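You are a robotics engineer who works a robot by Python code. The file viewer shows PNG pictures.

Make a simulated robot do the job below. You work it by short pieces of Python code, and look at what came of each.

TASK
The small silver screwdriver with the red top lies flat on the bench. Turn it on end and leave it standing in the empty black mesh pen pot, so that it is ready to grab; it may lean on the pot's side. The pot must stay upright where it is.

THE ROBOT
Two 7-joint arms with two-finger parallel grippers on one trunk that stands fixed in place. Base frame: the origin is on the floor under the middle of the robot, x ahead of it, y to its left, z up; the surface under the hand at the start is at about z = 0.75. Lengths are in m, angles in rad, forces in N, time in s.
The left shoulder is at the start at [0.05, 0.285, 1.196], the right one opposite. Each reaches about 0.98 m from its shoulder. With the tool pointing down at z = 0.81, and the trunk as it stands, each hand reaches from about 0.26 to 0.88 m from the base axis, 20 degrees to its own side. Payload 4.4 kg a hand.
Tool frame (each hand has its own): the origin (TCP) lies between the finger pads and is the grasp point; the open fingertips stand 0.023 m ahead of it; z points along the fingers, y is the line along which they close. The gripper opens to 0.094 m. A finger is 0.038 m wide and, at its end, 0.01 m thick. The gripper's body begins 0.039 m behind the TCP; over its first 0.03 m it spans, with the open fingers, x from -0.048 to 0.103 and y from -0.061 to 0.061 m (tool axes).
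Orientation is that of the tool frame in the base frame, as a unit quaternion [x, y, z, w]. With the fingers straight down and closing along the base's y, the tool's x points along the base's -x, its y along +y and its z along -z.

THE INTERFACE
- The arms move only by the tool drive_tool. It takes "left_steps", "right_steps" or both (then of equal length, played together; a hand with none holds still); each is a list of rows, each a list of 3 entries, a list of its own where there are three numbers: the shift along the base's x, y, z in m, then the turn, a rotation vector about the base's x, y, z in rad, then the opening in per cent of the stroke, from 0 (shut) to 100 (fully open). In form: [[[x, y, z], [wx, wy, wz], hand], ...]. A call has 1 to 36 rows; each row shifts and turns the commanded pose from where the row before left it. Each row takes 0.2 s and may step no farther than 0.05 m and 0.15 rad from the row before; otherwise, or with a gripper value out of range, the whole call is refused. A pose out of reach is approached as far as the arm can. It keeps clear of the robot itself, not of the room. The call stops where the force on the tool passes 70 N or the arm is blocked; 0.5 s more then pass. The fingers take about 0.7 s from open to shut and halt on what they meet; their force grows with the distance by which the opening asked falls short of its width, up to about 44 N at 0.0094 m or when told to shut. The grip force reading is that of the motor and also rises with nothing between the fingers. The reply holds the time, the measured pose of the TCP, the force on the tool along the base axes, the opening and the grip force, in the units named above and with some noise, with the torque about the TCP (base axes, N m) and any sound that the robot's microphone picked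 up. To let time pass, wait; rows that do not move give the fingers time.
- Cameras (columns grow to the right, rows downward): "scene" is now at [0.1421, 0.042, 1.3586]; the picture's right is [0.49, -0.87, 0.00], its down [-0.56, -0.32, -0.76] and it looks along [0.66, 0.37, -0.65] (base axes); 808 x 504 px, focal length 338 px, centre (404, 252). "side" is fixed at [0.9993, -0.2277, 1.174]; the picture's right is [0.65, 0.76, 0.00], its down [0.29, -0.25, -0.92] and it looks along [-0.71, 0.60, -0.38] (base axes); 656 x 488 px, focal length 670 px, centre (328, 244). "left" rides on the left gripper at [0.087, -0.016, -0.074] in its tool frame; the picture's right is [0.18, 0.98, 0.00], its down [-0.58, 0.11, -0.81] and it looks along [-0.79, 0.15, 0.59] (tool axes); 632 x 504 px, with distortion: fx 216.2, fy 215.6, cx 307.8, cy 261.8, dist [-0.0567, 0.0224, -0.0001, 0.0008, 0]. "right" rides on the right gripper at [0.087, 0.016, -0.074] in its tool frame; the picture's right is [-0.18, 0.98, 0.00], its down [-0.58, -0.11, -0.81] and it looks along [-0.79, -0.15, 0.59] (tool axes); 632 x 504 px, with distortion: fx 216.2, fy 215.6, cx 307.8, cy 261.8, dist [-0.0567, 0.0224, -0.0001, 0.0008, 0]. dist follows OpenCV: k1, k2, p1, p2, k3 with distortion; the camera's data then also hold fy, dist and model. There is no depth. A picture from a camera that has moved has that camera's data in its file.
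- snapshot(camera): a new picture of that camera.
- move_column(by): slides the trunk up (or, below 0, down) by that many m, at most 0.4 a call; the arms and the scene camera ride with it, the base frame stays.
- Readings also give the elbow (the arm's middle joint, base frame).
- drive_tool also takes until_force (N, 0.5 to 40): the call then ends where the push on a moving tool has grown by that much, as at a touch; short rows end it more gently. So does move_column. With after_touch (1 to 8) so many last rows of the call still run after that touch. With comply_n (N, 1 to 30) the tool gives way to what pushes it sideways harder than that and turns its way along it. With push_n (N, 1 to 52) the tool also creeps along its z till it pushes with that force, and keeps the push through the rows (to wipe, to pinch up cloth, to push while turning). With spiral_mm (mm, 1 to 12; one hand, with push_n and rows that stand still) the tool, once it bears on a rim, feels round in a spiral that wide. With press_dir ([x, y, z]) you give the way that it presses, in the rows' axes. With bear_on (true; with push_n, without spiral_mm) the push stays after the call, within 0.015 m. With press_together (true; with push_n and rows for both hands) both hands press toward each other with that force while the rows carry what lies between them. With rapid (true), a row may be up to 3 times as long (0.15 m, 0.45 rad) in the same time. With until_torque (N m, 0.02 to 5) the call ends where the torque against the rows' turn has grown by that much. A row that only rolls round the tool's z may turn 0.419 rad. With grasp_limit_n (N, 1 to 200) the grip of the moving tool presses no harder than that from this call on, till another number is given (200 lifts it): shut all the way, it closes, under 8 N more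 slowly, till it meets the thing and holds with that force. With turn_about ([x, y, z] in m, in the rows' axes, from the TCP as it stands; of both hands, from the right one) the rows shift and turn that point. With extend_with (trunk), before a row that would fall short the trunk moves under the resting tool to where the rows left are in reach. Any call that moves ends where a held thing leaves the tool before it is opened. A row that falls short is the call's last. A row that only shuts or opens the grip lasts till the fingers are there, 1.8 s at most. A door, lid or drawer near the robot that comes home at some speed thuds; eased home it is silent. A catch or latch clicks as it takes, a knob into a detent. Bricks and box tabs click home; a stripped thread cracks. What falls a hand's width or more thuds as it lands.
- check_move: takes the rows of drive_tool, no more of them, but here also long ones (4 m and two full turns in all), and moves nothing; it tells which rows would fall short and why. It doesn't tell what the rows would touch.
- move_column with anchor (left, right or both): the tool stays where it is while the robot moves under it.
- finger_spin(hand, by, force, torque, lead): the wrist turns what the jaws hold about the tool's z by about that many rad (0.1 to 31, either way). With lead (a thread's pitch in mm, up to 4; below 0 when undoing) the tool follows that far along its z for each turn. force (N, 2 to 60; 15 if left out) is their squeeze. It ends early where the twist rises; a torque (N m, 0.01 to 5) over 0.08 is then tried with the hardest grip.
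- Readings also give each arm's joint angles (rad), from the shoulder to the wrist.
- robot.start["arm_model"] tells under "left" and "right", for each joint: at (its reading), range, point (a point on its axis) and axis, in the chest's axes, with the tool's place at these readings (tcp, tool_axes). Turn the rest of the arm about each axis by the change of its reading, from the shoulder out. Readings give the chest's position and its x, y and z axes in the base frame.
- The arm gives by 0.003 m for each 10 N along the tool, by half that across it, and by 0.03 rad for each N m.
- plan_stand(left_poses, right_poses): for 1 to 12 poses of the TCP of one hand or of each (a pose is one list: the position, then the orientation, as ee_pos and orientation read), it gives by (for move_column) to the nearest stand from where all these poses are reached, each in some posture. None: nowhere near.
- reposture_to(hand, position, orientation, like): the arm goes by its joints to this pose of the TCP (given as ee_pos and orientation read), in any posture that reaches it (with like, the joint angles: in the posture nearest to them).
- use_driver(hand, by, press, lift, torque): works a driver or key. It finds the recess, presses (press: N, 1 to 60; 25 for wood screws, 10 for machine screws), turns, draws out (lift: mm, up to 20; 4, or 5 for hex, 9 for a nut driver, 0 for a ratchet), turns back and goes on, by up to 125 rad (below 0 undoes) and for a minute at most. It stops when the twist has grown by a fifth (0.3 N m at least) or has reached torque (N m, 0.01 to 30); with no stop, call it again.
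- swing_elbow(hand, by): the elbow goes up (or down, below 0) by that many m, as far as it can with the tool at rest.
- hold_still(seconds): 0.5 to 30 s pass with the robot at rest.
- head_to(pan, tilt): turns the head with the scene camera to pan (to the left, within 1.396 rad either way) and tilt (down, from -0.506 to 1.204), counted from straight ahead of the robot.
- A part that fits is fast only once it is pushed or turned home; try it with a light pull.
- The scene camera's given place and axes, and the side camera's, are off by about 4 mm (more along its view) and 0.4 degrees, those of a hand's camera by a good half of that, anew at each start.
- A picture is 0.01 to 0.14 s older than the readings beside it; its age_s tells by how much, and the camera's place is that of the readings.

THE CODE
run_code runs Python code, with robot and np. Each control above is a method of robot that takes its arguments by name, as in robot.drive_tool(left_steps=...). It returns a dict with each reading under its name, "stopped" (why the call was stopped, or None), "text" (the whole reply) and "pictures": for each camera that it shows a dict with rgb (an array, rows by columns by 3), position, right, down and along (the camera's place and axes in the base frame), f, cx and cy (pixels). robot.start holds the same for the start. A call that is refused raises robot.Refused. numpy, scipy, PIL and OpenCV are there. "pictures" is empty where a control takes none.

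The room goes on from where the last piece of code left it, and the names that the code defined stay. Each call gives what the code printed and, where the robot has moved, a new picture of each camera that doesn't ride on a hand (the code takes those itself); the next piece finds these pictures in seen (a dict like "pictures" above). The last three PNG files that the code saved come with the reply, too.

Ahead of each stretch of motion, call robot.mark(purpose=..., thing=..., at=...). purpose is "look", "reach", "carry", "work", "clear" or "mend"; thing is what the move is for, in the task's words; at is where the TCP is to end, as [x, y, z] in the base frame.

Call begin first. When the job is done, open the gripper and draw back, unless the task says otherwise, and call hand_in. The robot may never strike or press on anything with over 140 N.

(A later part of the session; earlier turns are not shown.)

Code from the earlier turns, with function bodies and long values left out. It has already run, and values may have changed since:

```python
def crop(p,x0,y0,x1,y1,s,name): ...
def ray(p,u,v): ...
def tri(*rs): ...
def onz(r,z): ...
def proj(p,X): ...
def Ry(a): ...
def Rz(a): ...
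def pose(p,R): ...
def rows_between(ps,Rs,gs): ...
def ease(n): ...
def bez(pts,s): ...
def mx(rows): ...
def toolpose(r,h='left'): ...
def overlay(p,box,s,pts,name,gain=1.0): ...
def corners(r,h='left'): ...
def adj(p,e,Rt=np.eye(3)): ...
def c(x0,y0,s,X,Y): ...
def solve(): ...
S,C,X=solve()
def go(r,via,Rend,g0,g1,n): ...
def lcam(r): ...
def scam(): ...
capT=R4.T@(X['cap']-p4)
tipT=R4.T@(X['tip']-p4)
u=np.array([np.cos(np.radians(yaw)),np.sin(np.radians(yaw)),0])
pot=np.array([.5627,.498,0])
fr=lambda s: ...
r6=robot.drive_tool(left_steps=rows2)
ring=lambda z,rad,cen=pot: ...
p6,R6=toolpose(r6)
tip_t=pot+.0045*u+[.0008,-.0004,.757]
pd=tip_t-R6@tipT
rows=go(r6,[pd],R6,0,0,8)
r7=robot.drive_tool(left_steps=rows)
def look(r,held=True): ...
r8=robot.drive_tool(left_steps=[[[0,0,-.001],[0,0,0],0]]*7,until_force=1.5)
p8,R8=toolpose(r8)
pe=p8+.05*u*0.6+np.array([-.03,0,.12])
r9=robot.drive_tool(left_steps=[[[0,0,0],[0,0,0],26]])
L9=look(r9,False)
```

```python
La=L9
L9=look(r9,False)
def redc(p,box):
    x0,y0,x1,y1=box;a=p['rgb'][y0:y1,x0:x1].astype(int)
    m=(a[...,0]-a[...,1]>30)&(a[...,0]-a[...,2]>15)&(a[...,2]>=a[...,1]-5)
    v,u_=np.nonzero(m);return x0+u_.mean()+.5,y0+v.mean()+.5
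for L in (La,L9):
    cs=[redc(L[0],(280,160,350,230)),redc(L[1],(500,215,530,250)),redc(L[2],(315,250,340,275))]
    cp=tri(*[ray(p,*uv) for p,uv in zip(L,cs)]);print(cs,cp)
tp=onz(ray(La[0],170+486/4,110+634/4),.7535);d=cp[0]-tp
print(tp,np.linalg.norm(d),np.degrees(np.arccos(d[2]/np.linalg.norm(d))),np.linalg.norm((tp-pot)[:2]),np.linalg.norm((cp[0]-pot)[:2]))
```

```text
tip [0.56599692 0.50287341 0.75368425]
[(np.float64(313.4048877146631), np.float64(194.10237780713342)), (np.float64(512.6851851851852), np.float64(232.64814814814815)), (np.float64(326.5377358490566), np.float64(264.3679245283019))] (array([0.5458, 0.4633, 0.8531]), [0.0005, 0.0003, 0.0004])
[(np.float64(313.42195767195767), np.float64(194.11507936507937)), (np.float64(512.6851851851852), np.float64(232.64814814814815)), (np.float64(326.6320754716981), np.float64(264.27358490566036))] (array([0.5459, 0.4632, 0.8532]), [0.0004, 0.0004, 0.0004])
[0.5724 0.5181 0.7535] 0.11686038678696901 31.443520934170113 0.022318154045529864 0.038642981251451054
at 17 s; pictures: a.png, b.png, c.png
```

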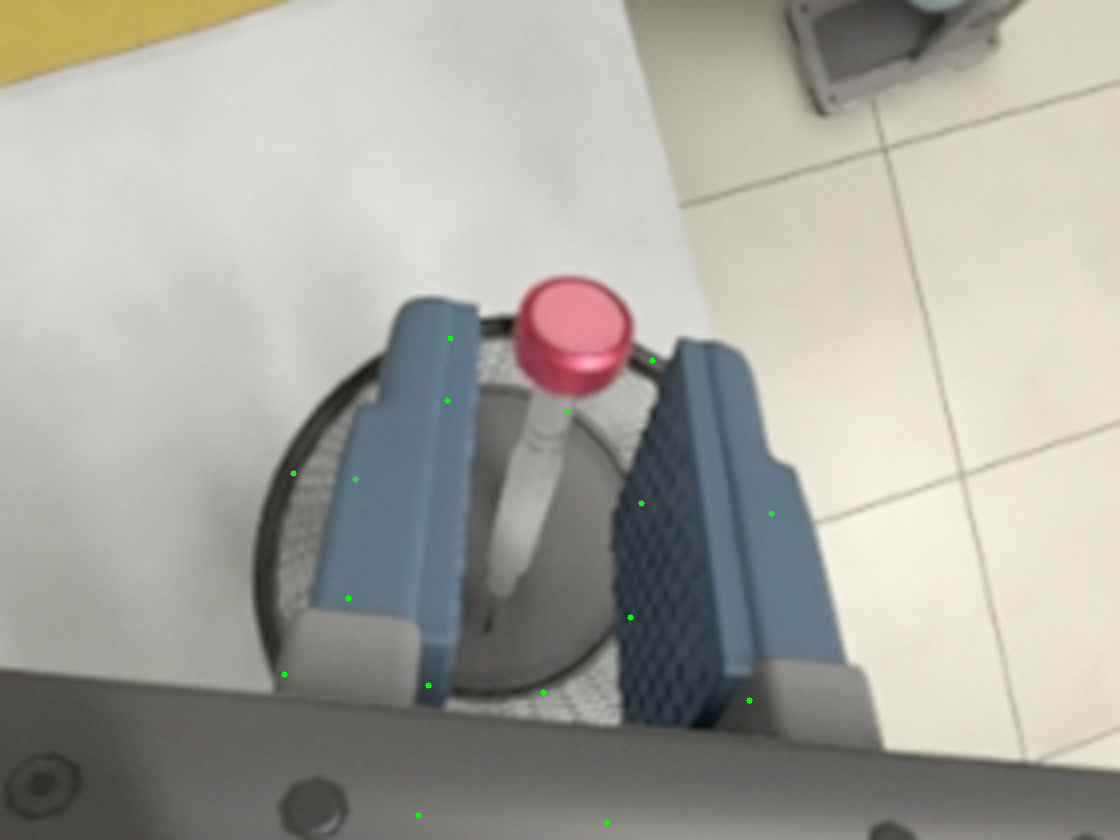

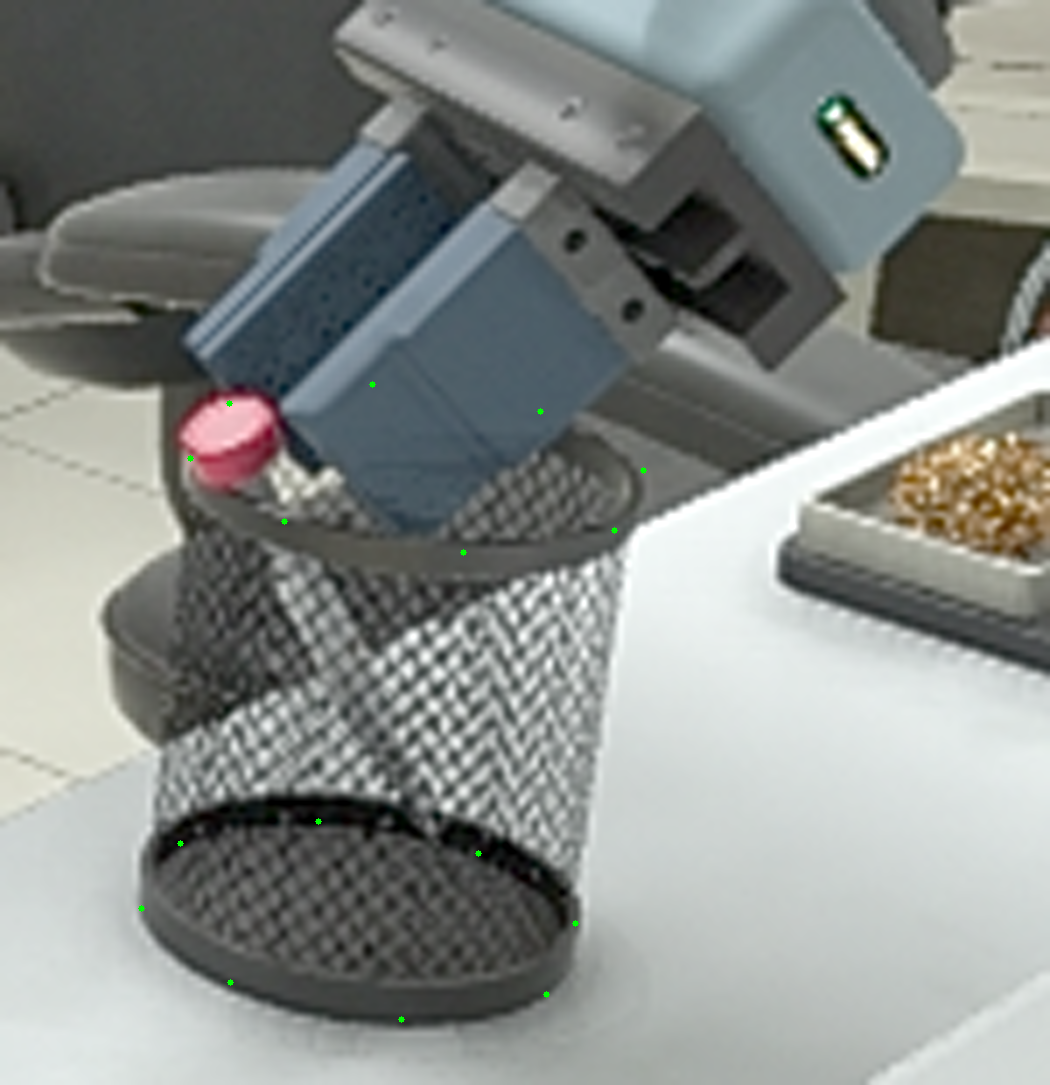

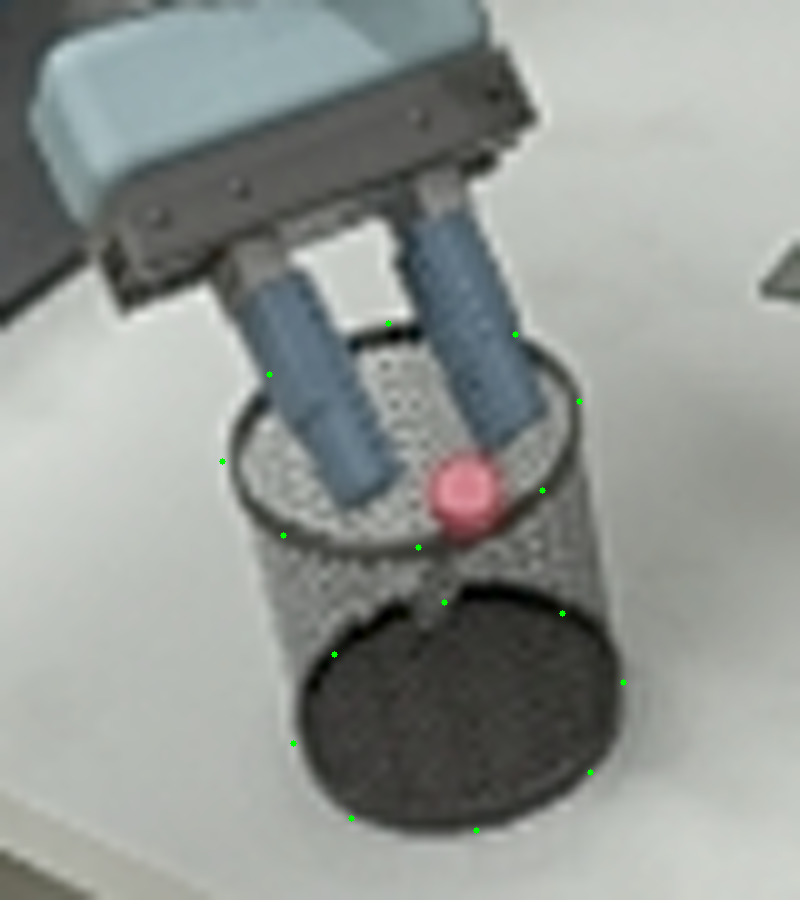

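```python
p9,R9=toolpose(r9)
pe=p9+np.array([-.045,.04,.135])
n=8;ss=ease(n)
ps=[bez([p9,p9+.025*u+[0,0,.06],pe],s) for s in ss]
gs=[26 if p[2]-p9[2]<.03 else min(100,26+(p[2]-p9[2]-.03)*900) for p in ps]
rows=rows_between(ps,[R9]*(n+1),gs);print(mx(rows),np.round(gs))
robot.mark(purpose="clear",thing="small silver screwdriver with the red top",at=pe.tolist())
r10=robot.drive_tool(left_steps=rows)
print(r10['text'])
L=look(r10,False)
cs=[redc(L[1],(500,215,530,250)),redc(L[2],(315,250,340,275))]
print(cs,tri(*[ray(p,*uv) for p,uv in zip(L[1:],cs)]))
```

```text
(np.float64(0.025019133366571803), np.float64(0.0)) [ 26.  26.  26.  37.  56.  77.  95. 100. 100.]
clock: 18.8
left_ee_pos: [0.5139, 0.5314, 1.0045]
left_orientation: [-0.494, 0.775, -0.211, -0.332]
left_force: [0.3, 0.1, -0.3]
left_torque: [0.01, 0.0, 0.0]
left_grip_width: 0.0943
left_finger_force: 0.2
left_joint angles: [0.639, 1.175, -0.51, 1.501, 2.054, -1.887, 1.456]
left_elbow: [0.1667, 0.6688, 1.0691]
right_ee_pos: [0.5833, 0.0879, 0.9965]
right_orientation: [0.001, 1.0, 0.0, 0.0]
right_force: [-0.1, 0.7, -0.6]
right_torque: [0.02, -0.01, 0.0]
right_grip_width: 0.0943
right_finger_force: 0.0
right_joint angles: [1.485, 0.073, -1.55, 1.405, -1.656, 1.571, -1.81]
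right_elbow: [0.4695, -0.2965, 1.1598]
left joints allow a turn about the tool's z of: [4.363, -1.571]
trunk travel left (down, up): [-0.275, 0.288]
chest position: [0.0006, 0.0008, 1.1949]
chest axes: [[1.0, 0.0, -0.0001], [0.0, 1.0, 0.0], [0.0001, 0.0, 1.0]]
head pan, tilt: [0.513, 0.705]
tip [0.51998102 0.54470582 0.88987616]
[(np.float64(512.7969696969697), np.float64(232.64545454545456)), (np.float64(326.4259259259259), np.float64(264.22222222222223))] (array([0.5455, 0.4638, 0.8532]), [0.0004, 0.0004])
at 19 s; pictures: scene, side, a.png, b.png, c.png
```

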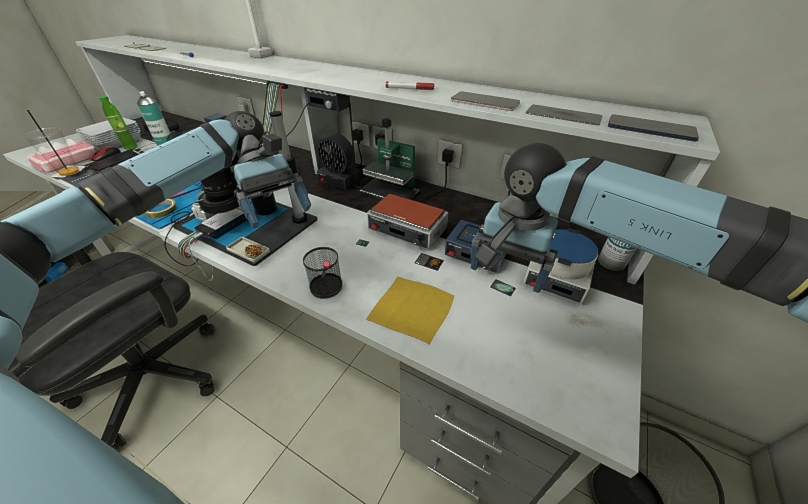

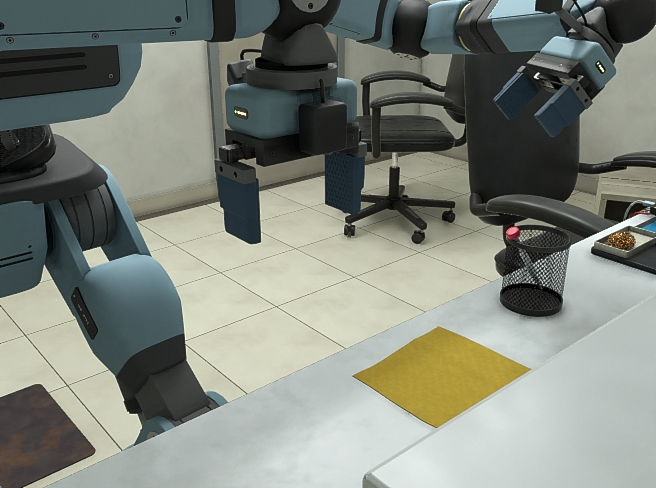

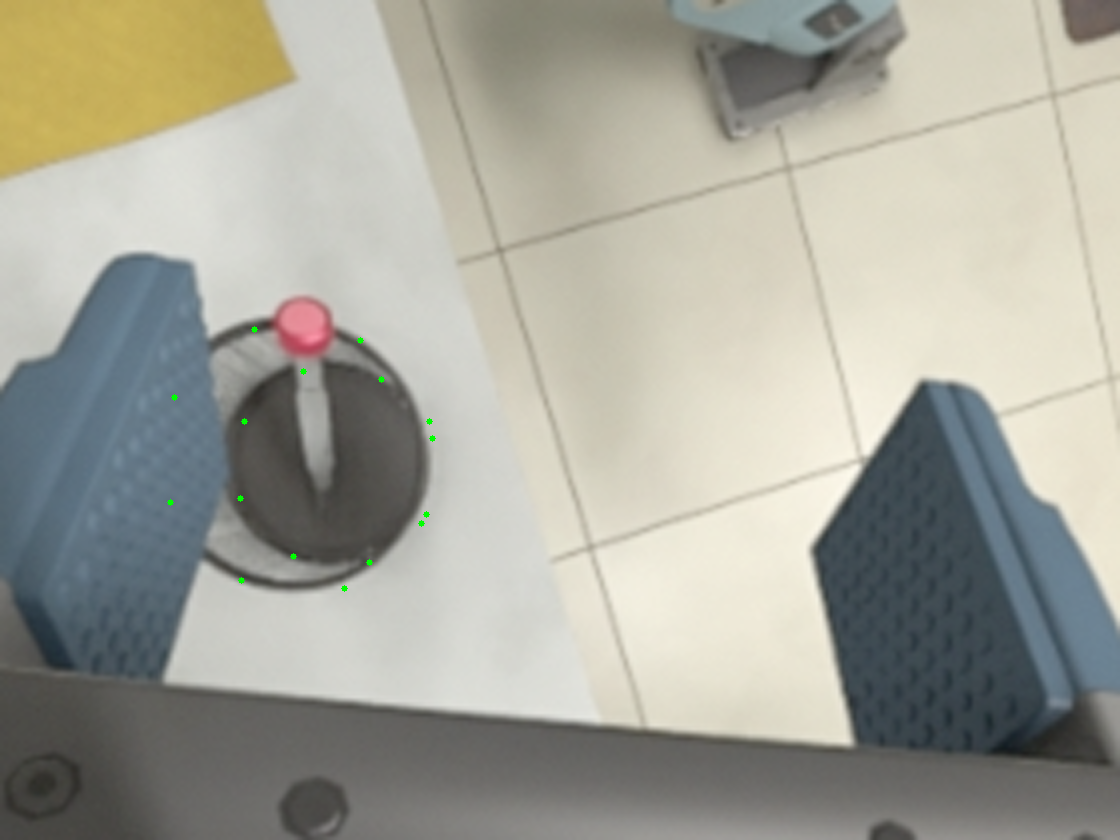

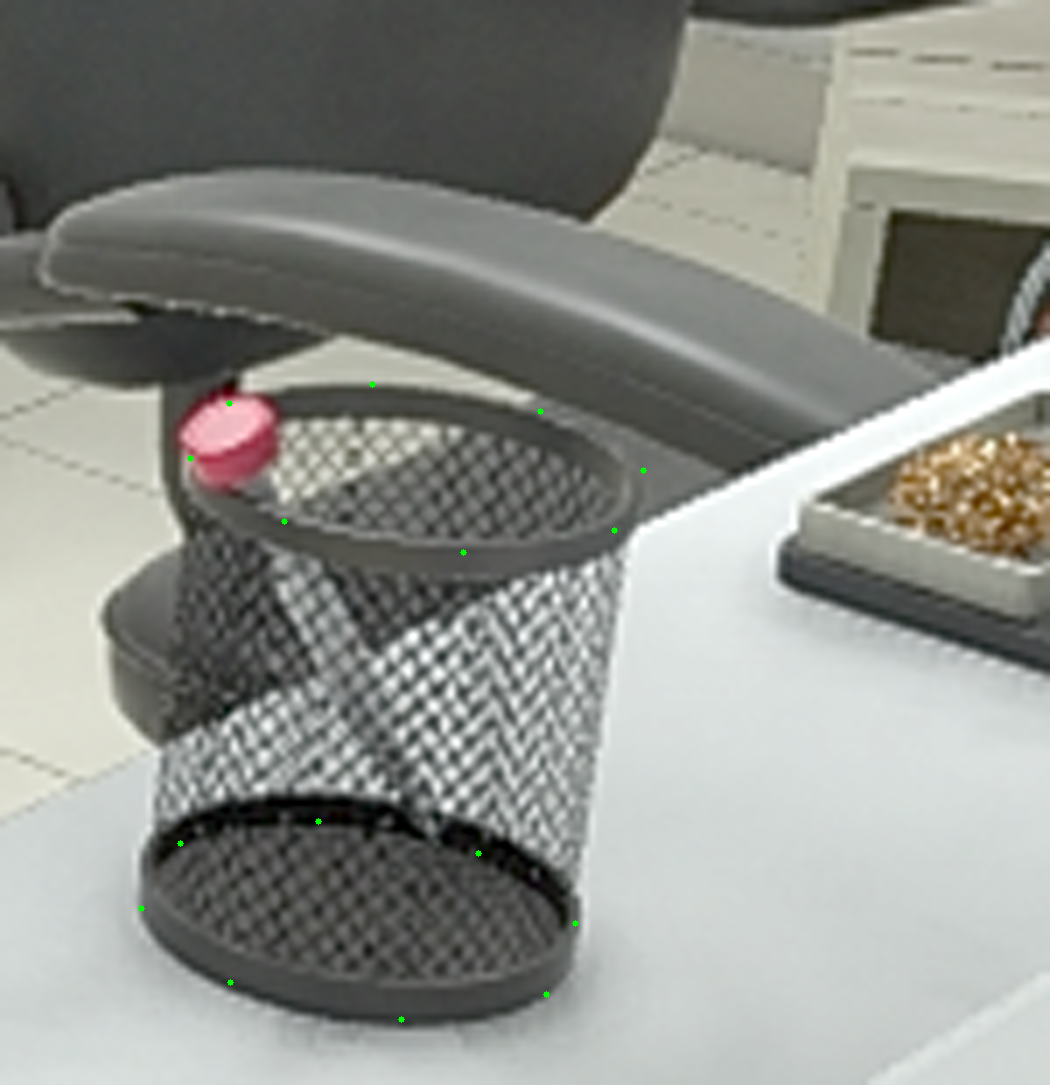

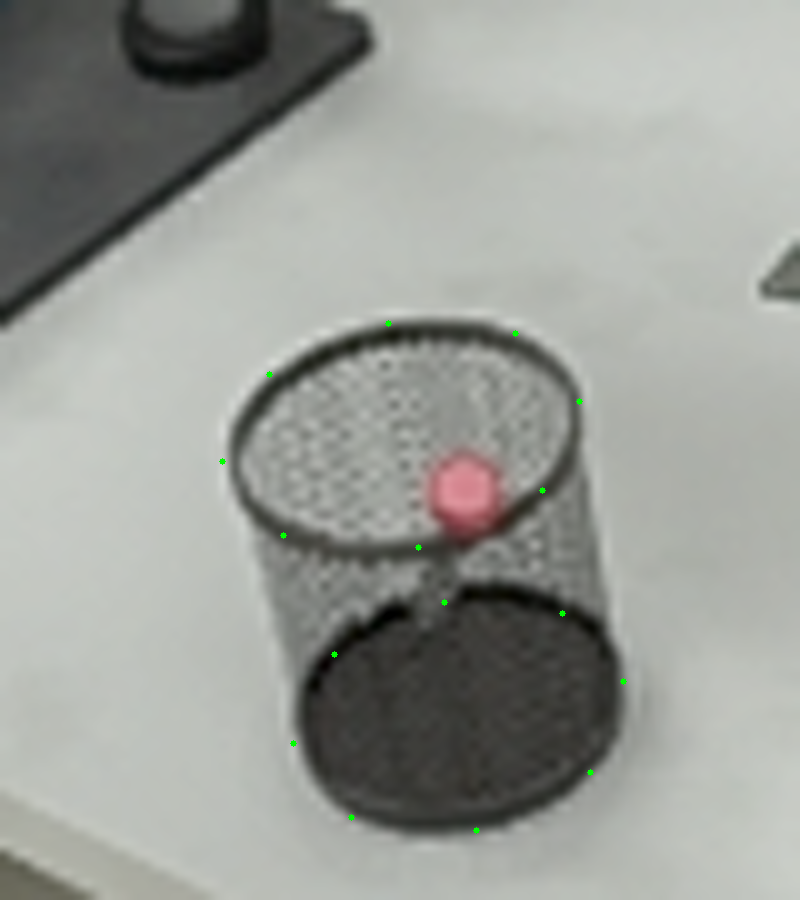

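Request:
hand_in()

```text
Handed in.
```

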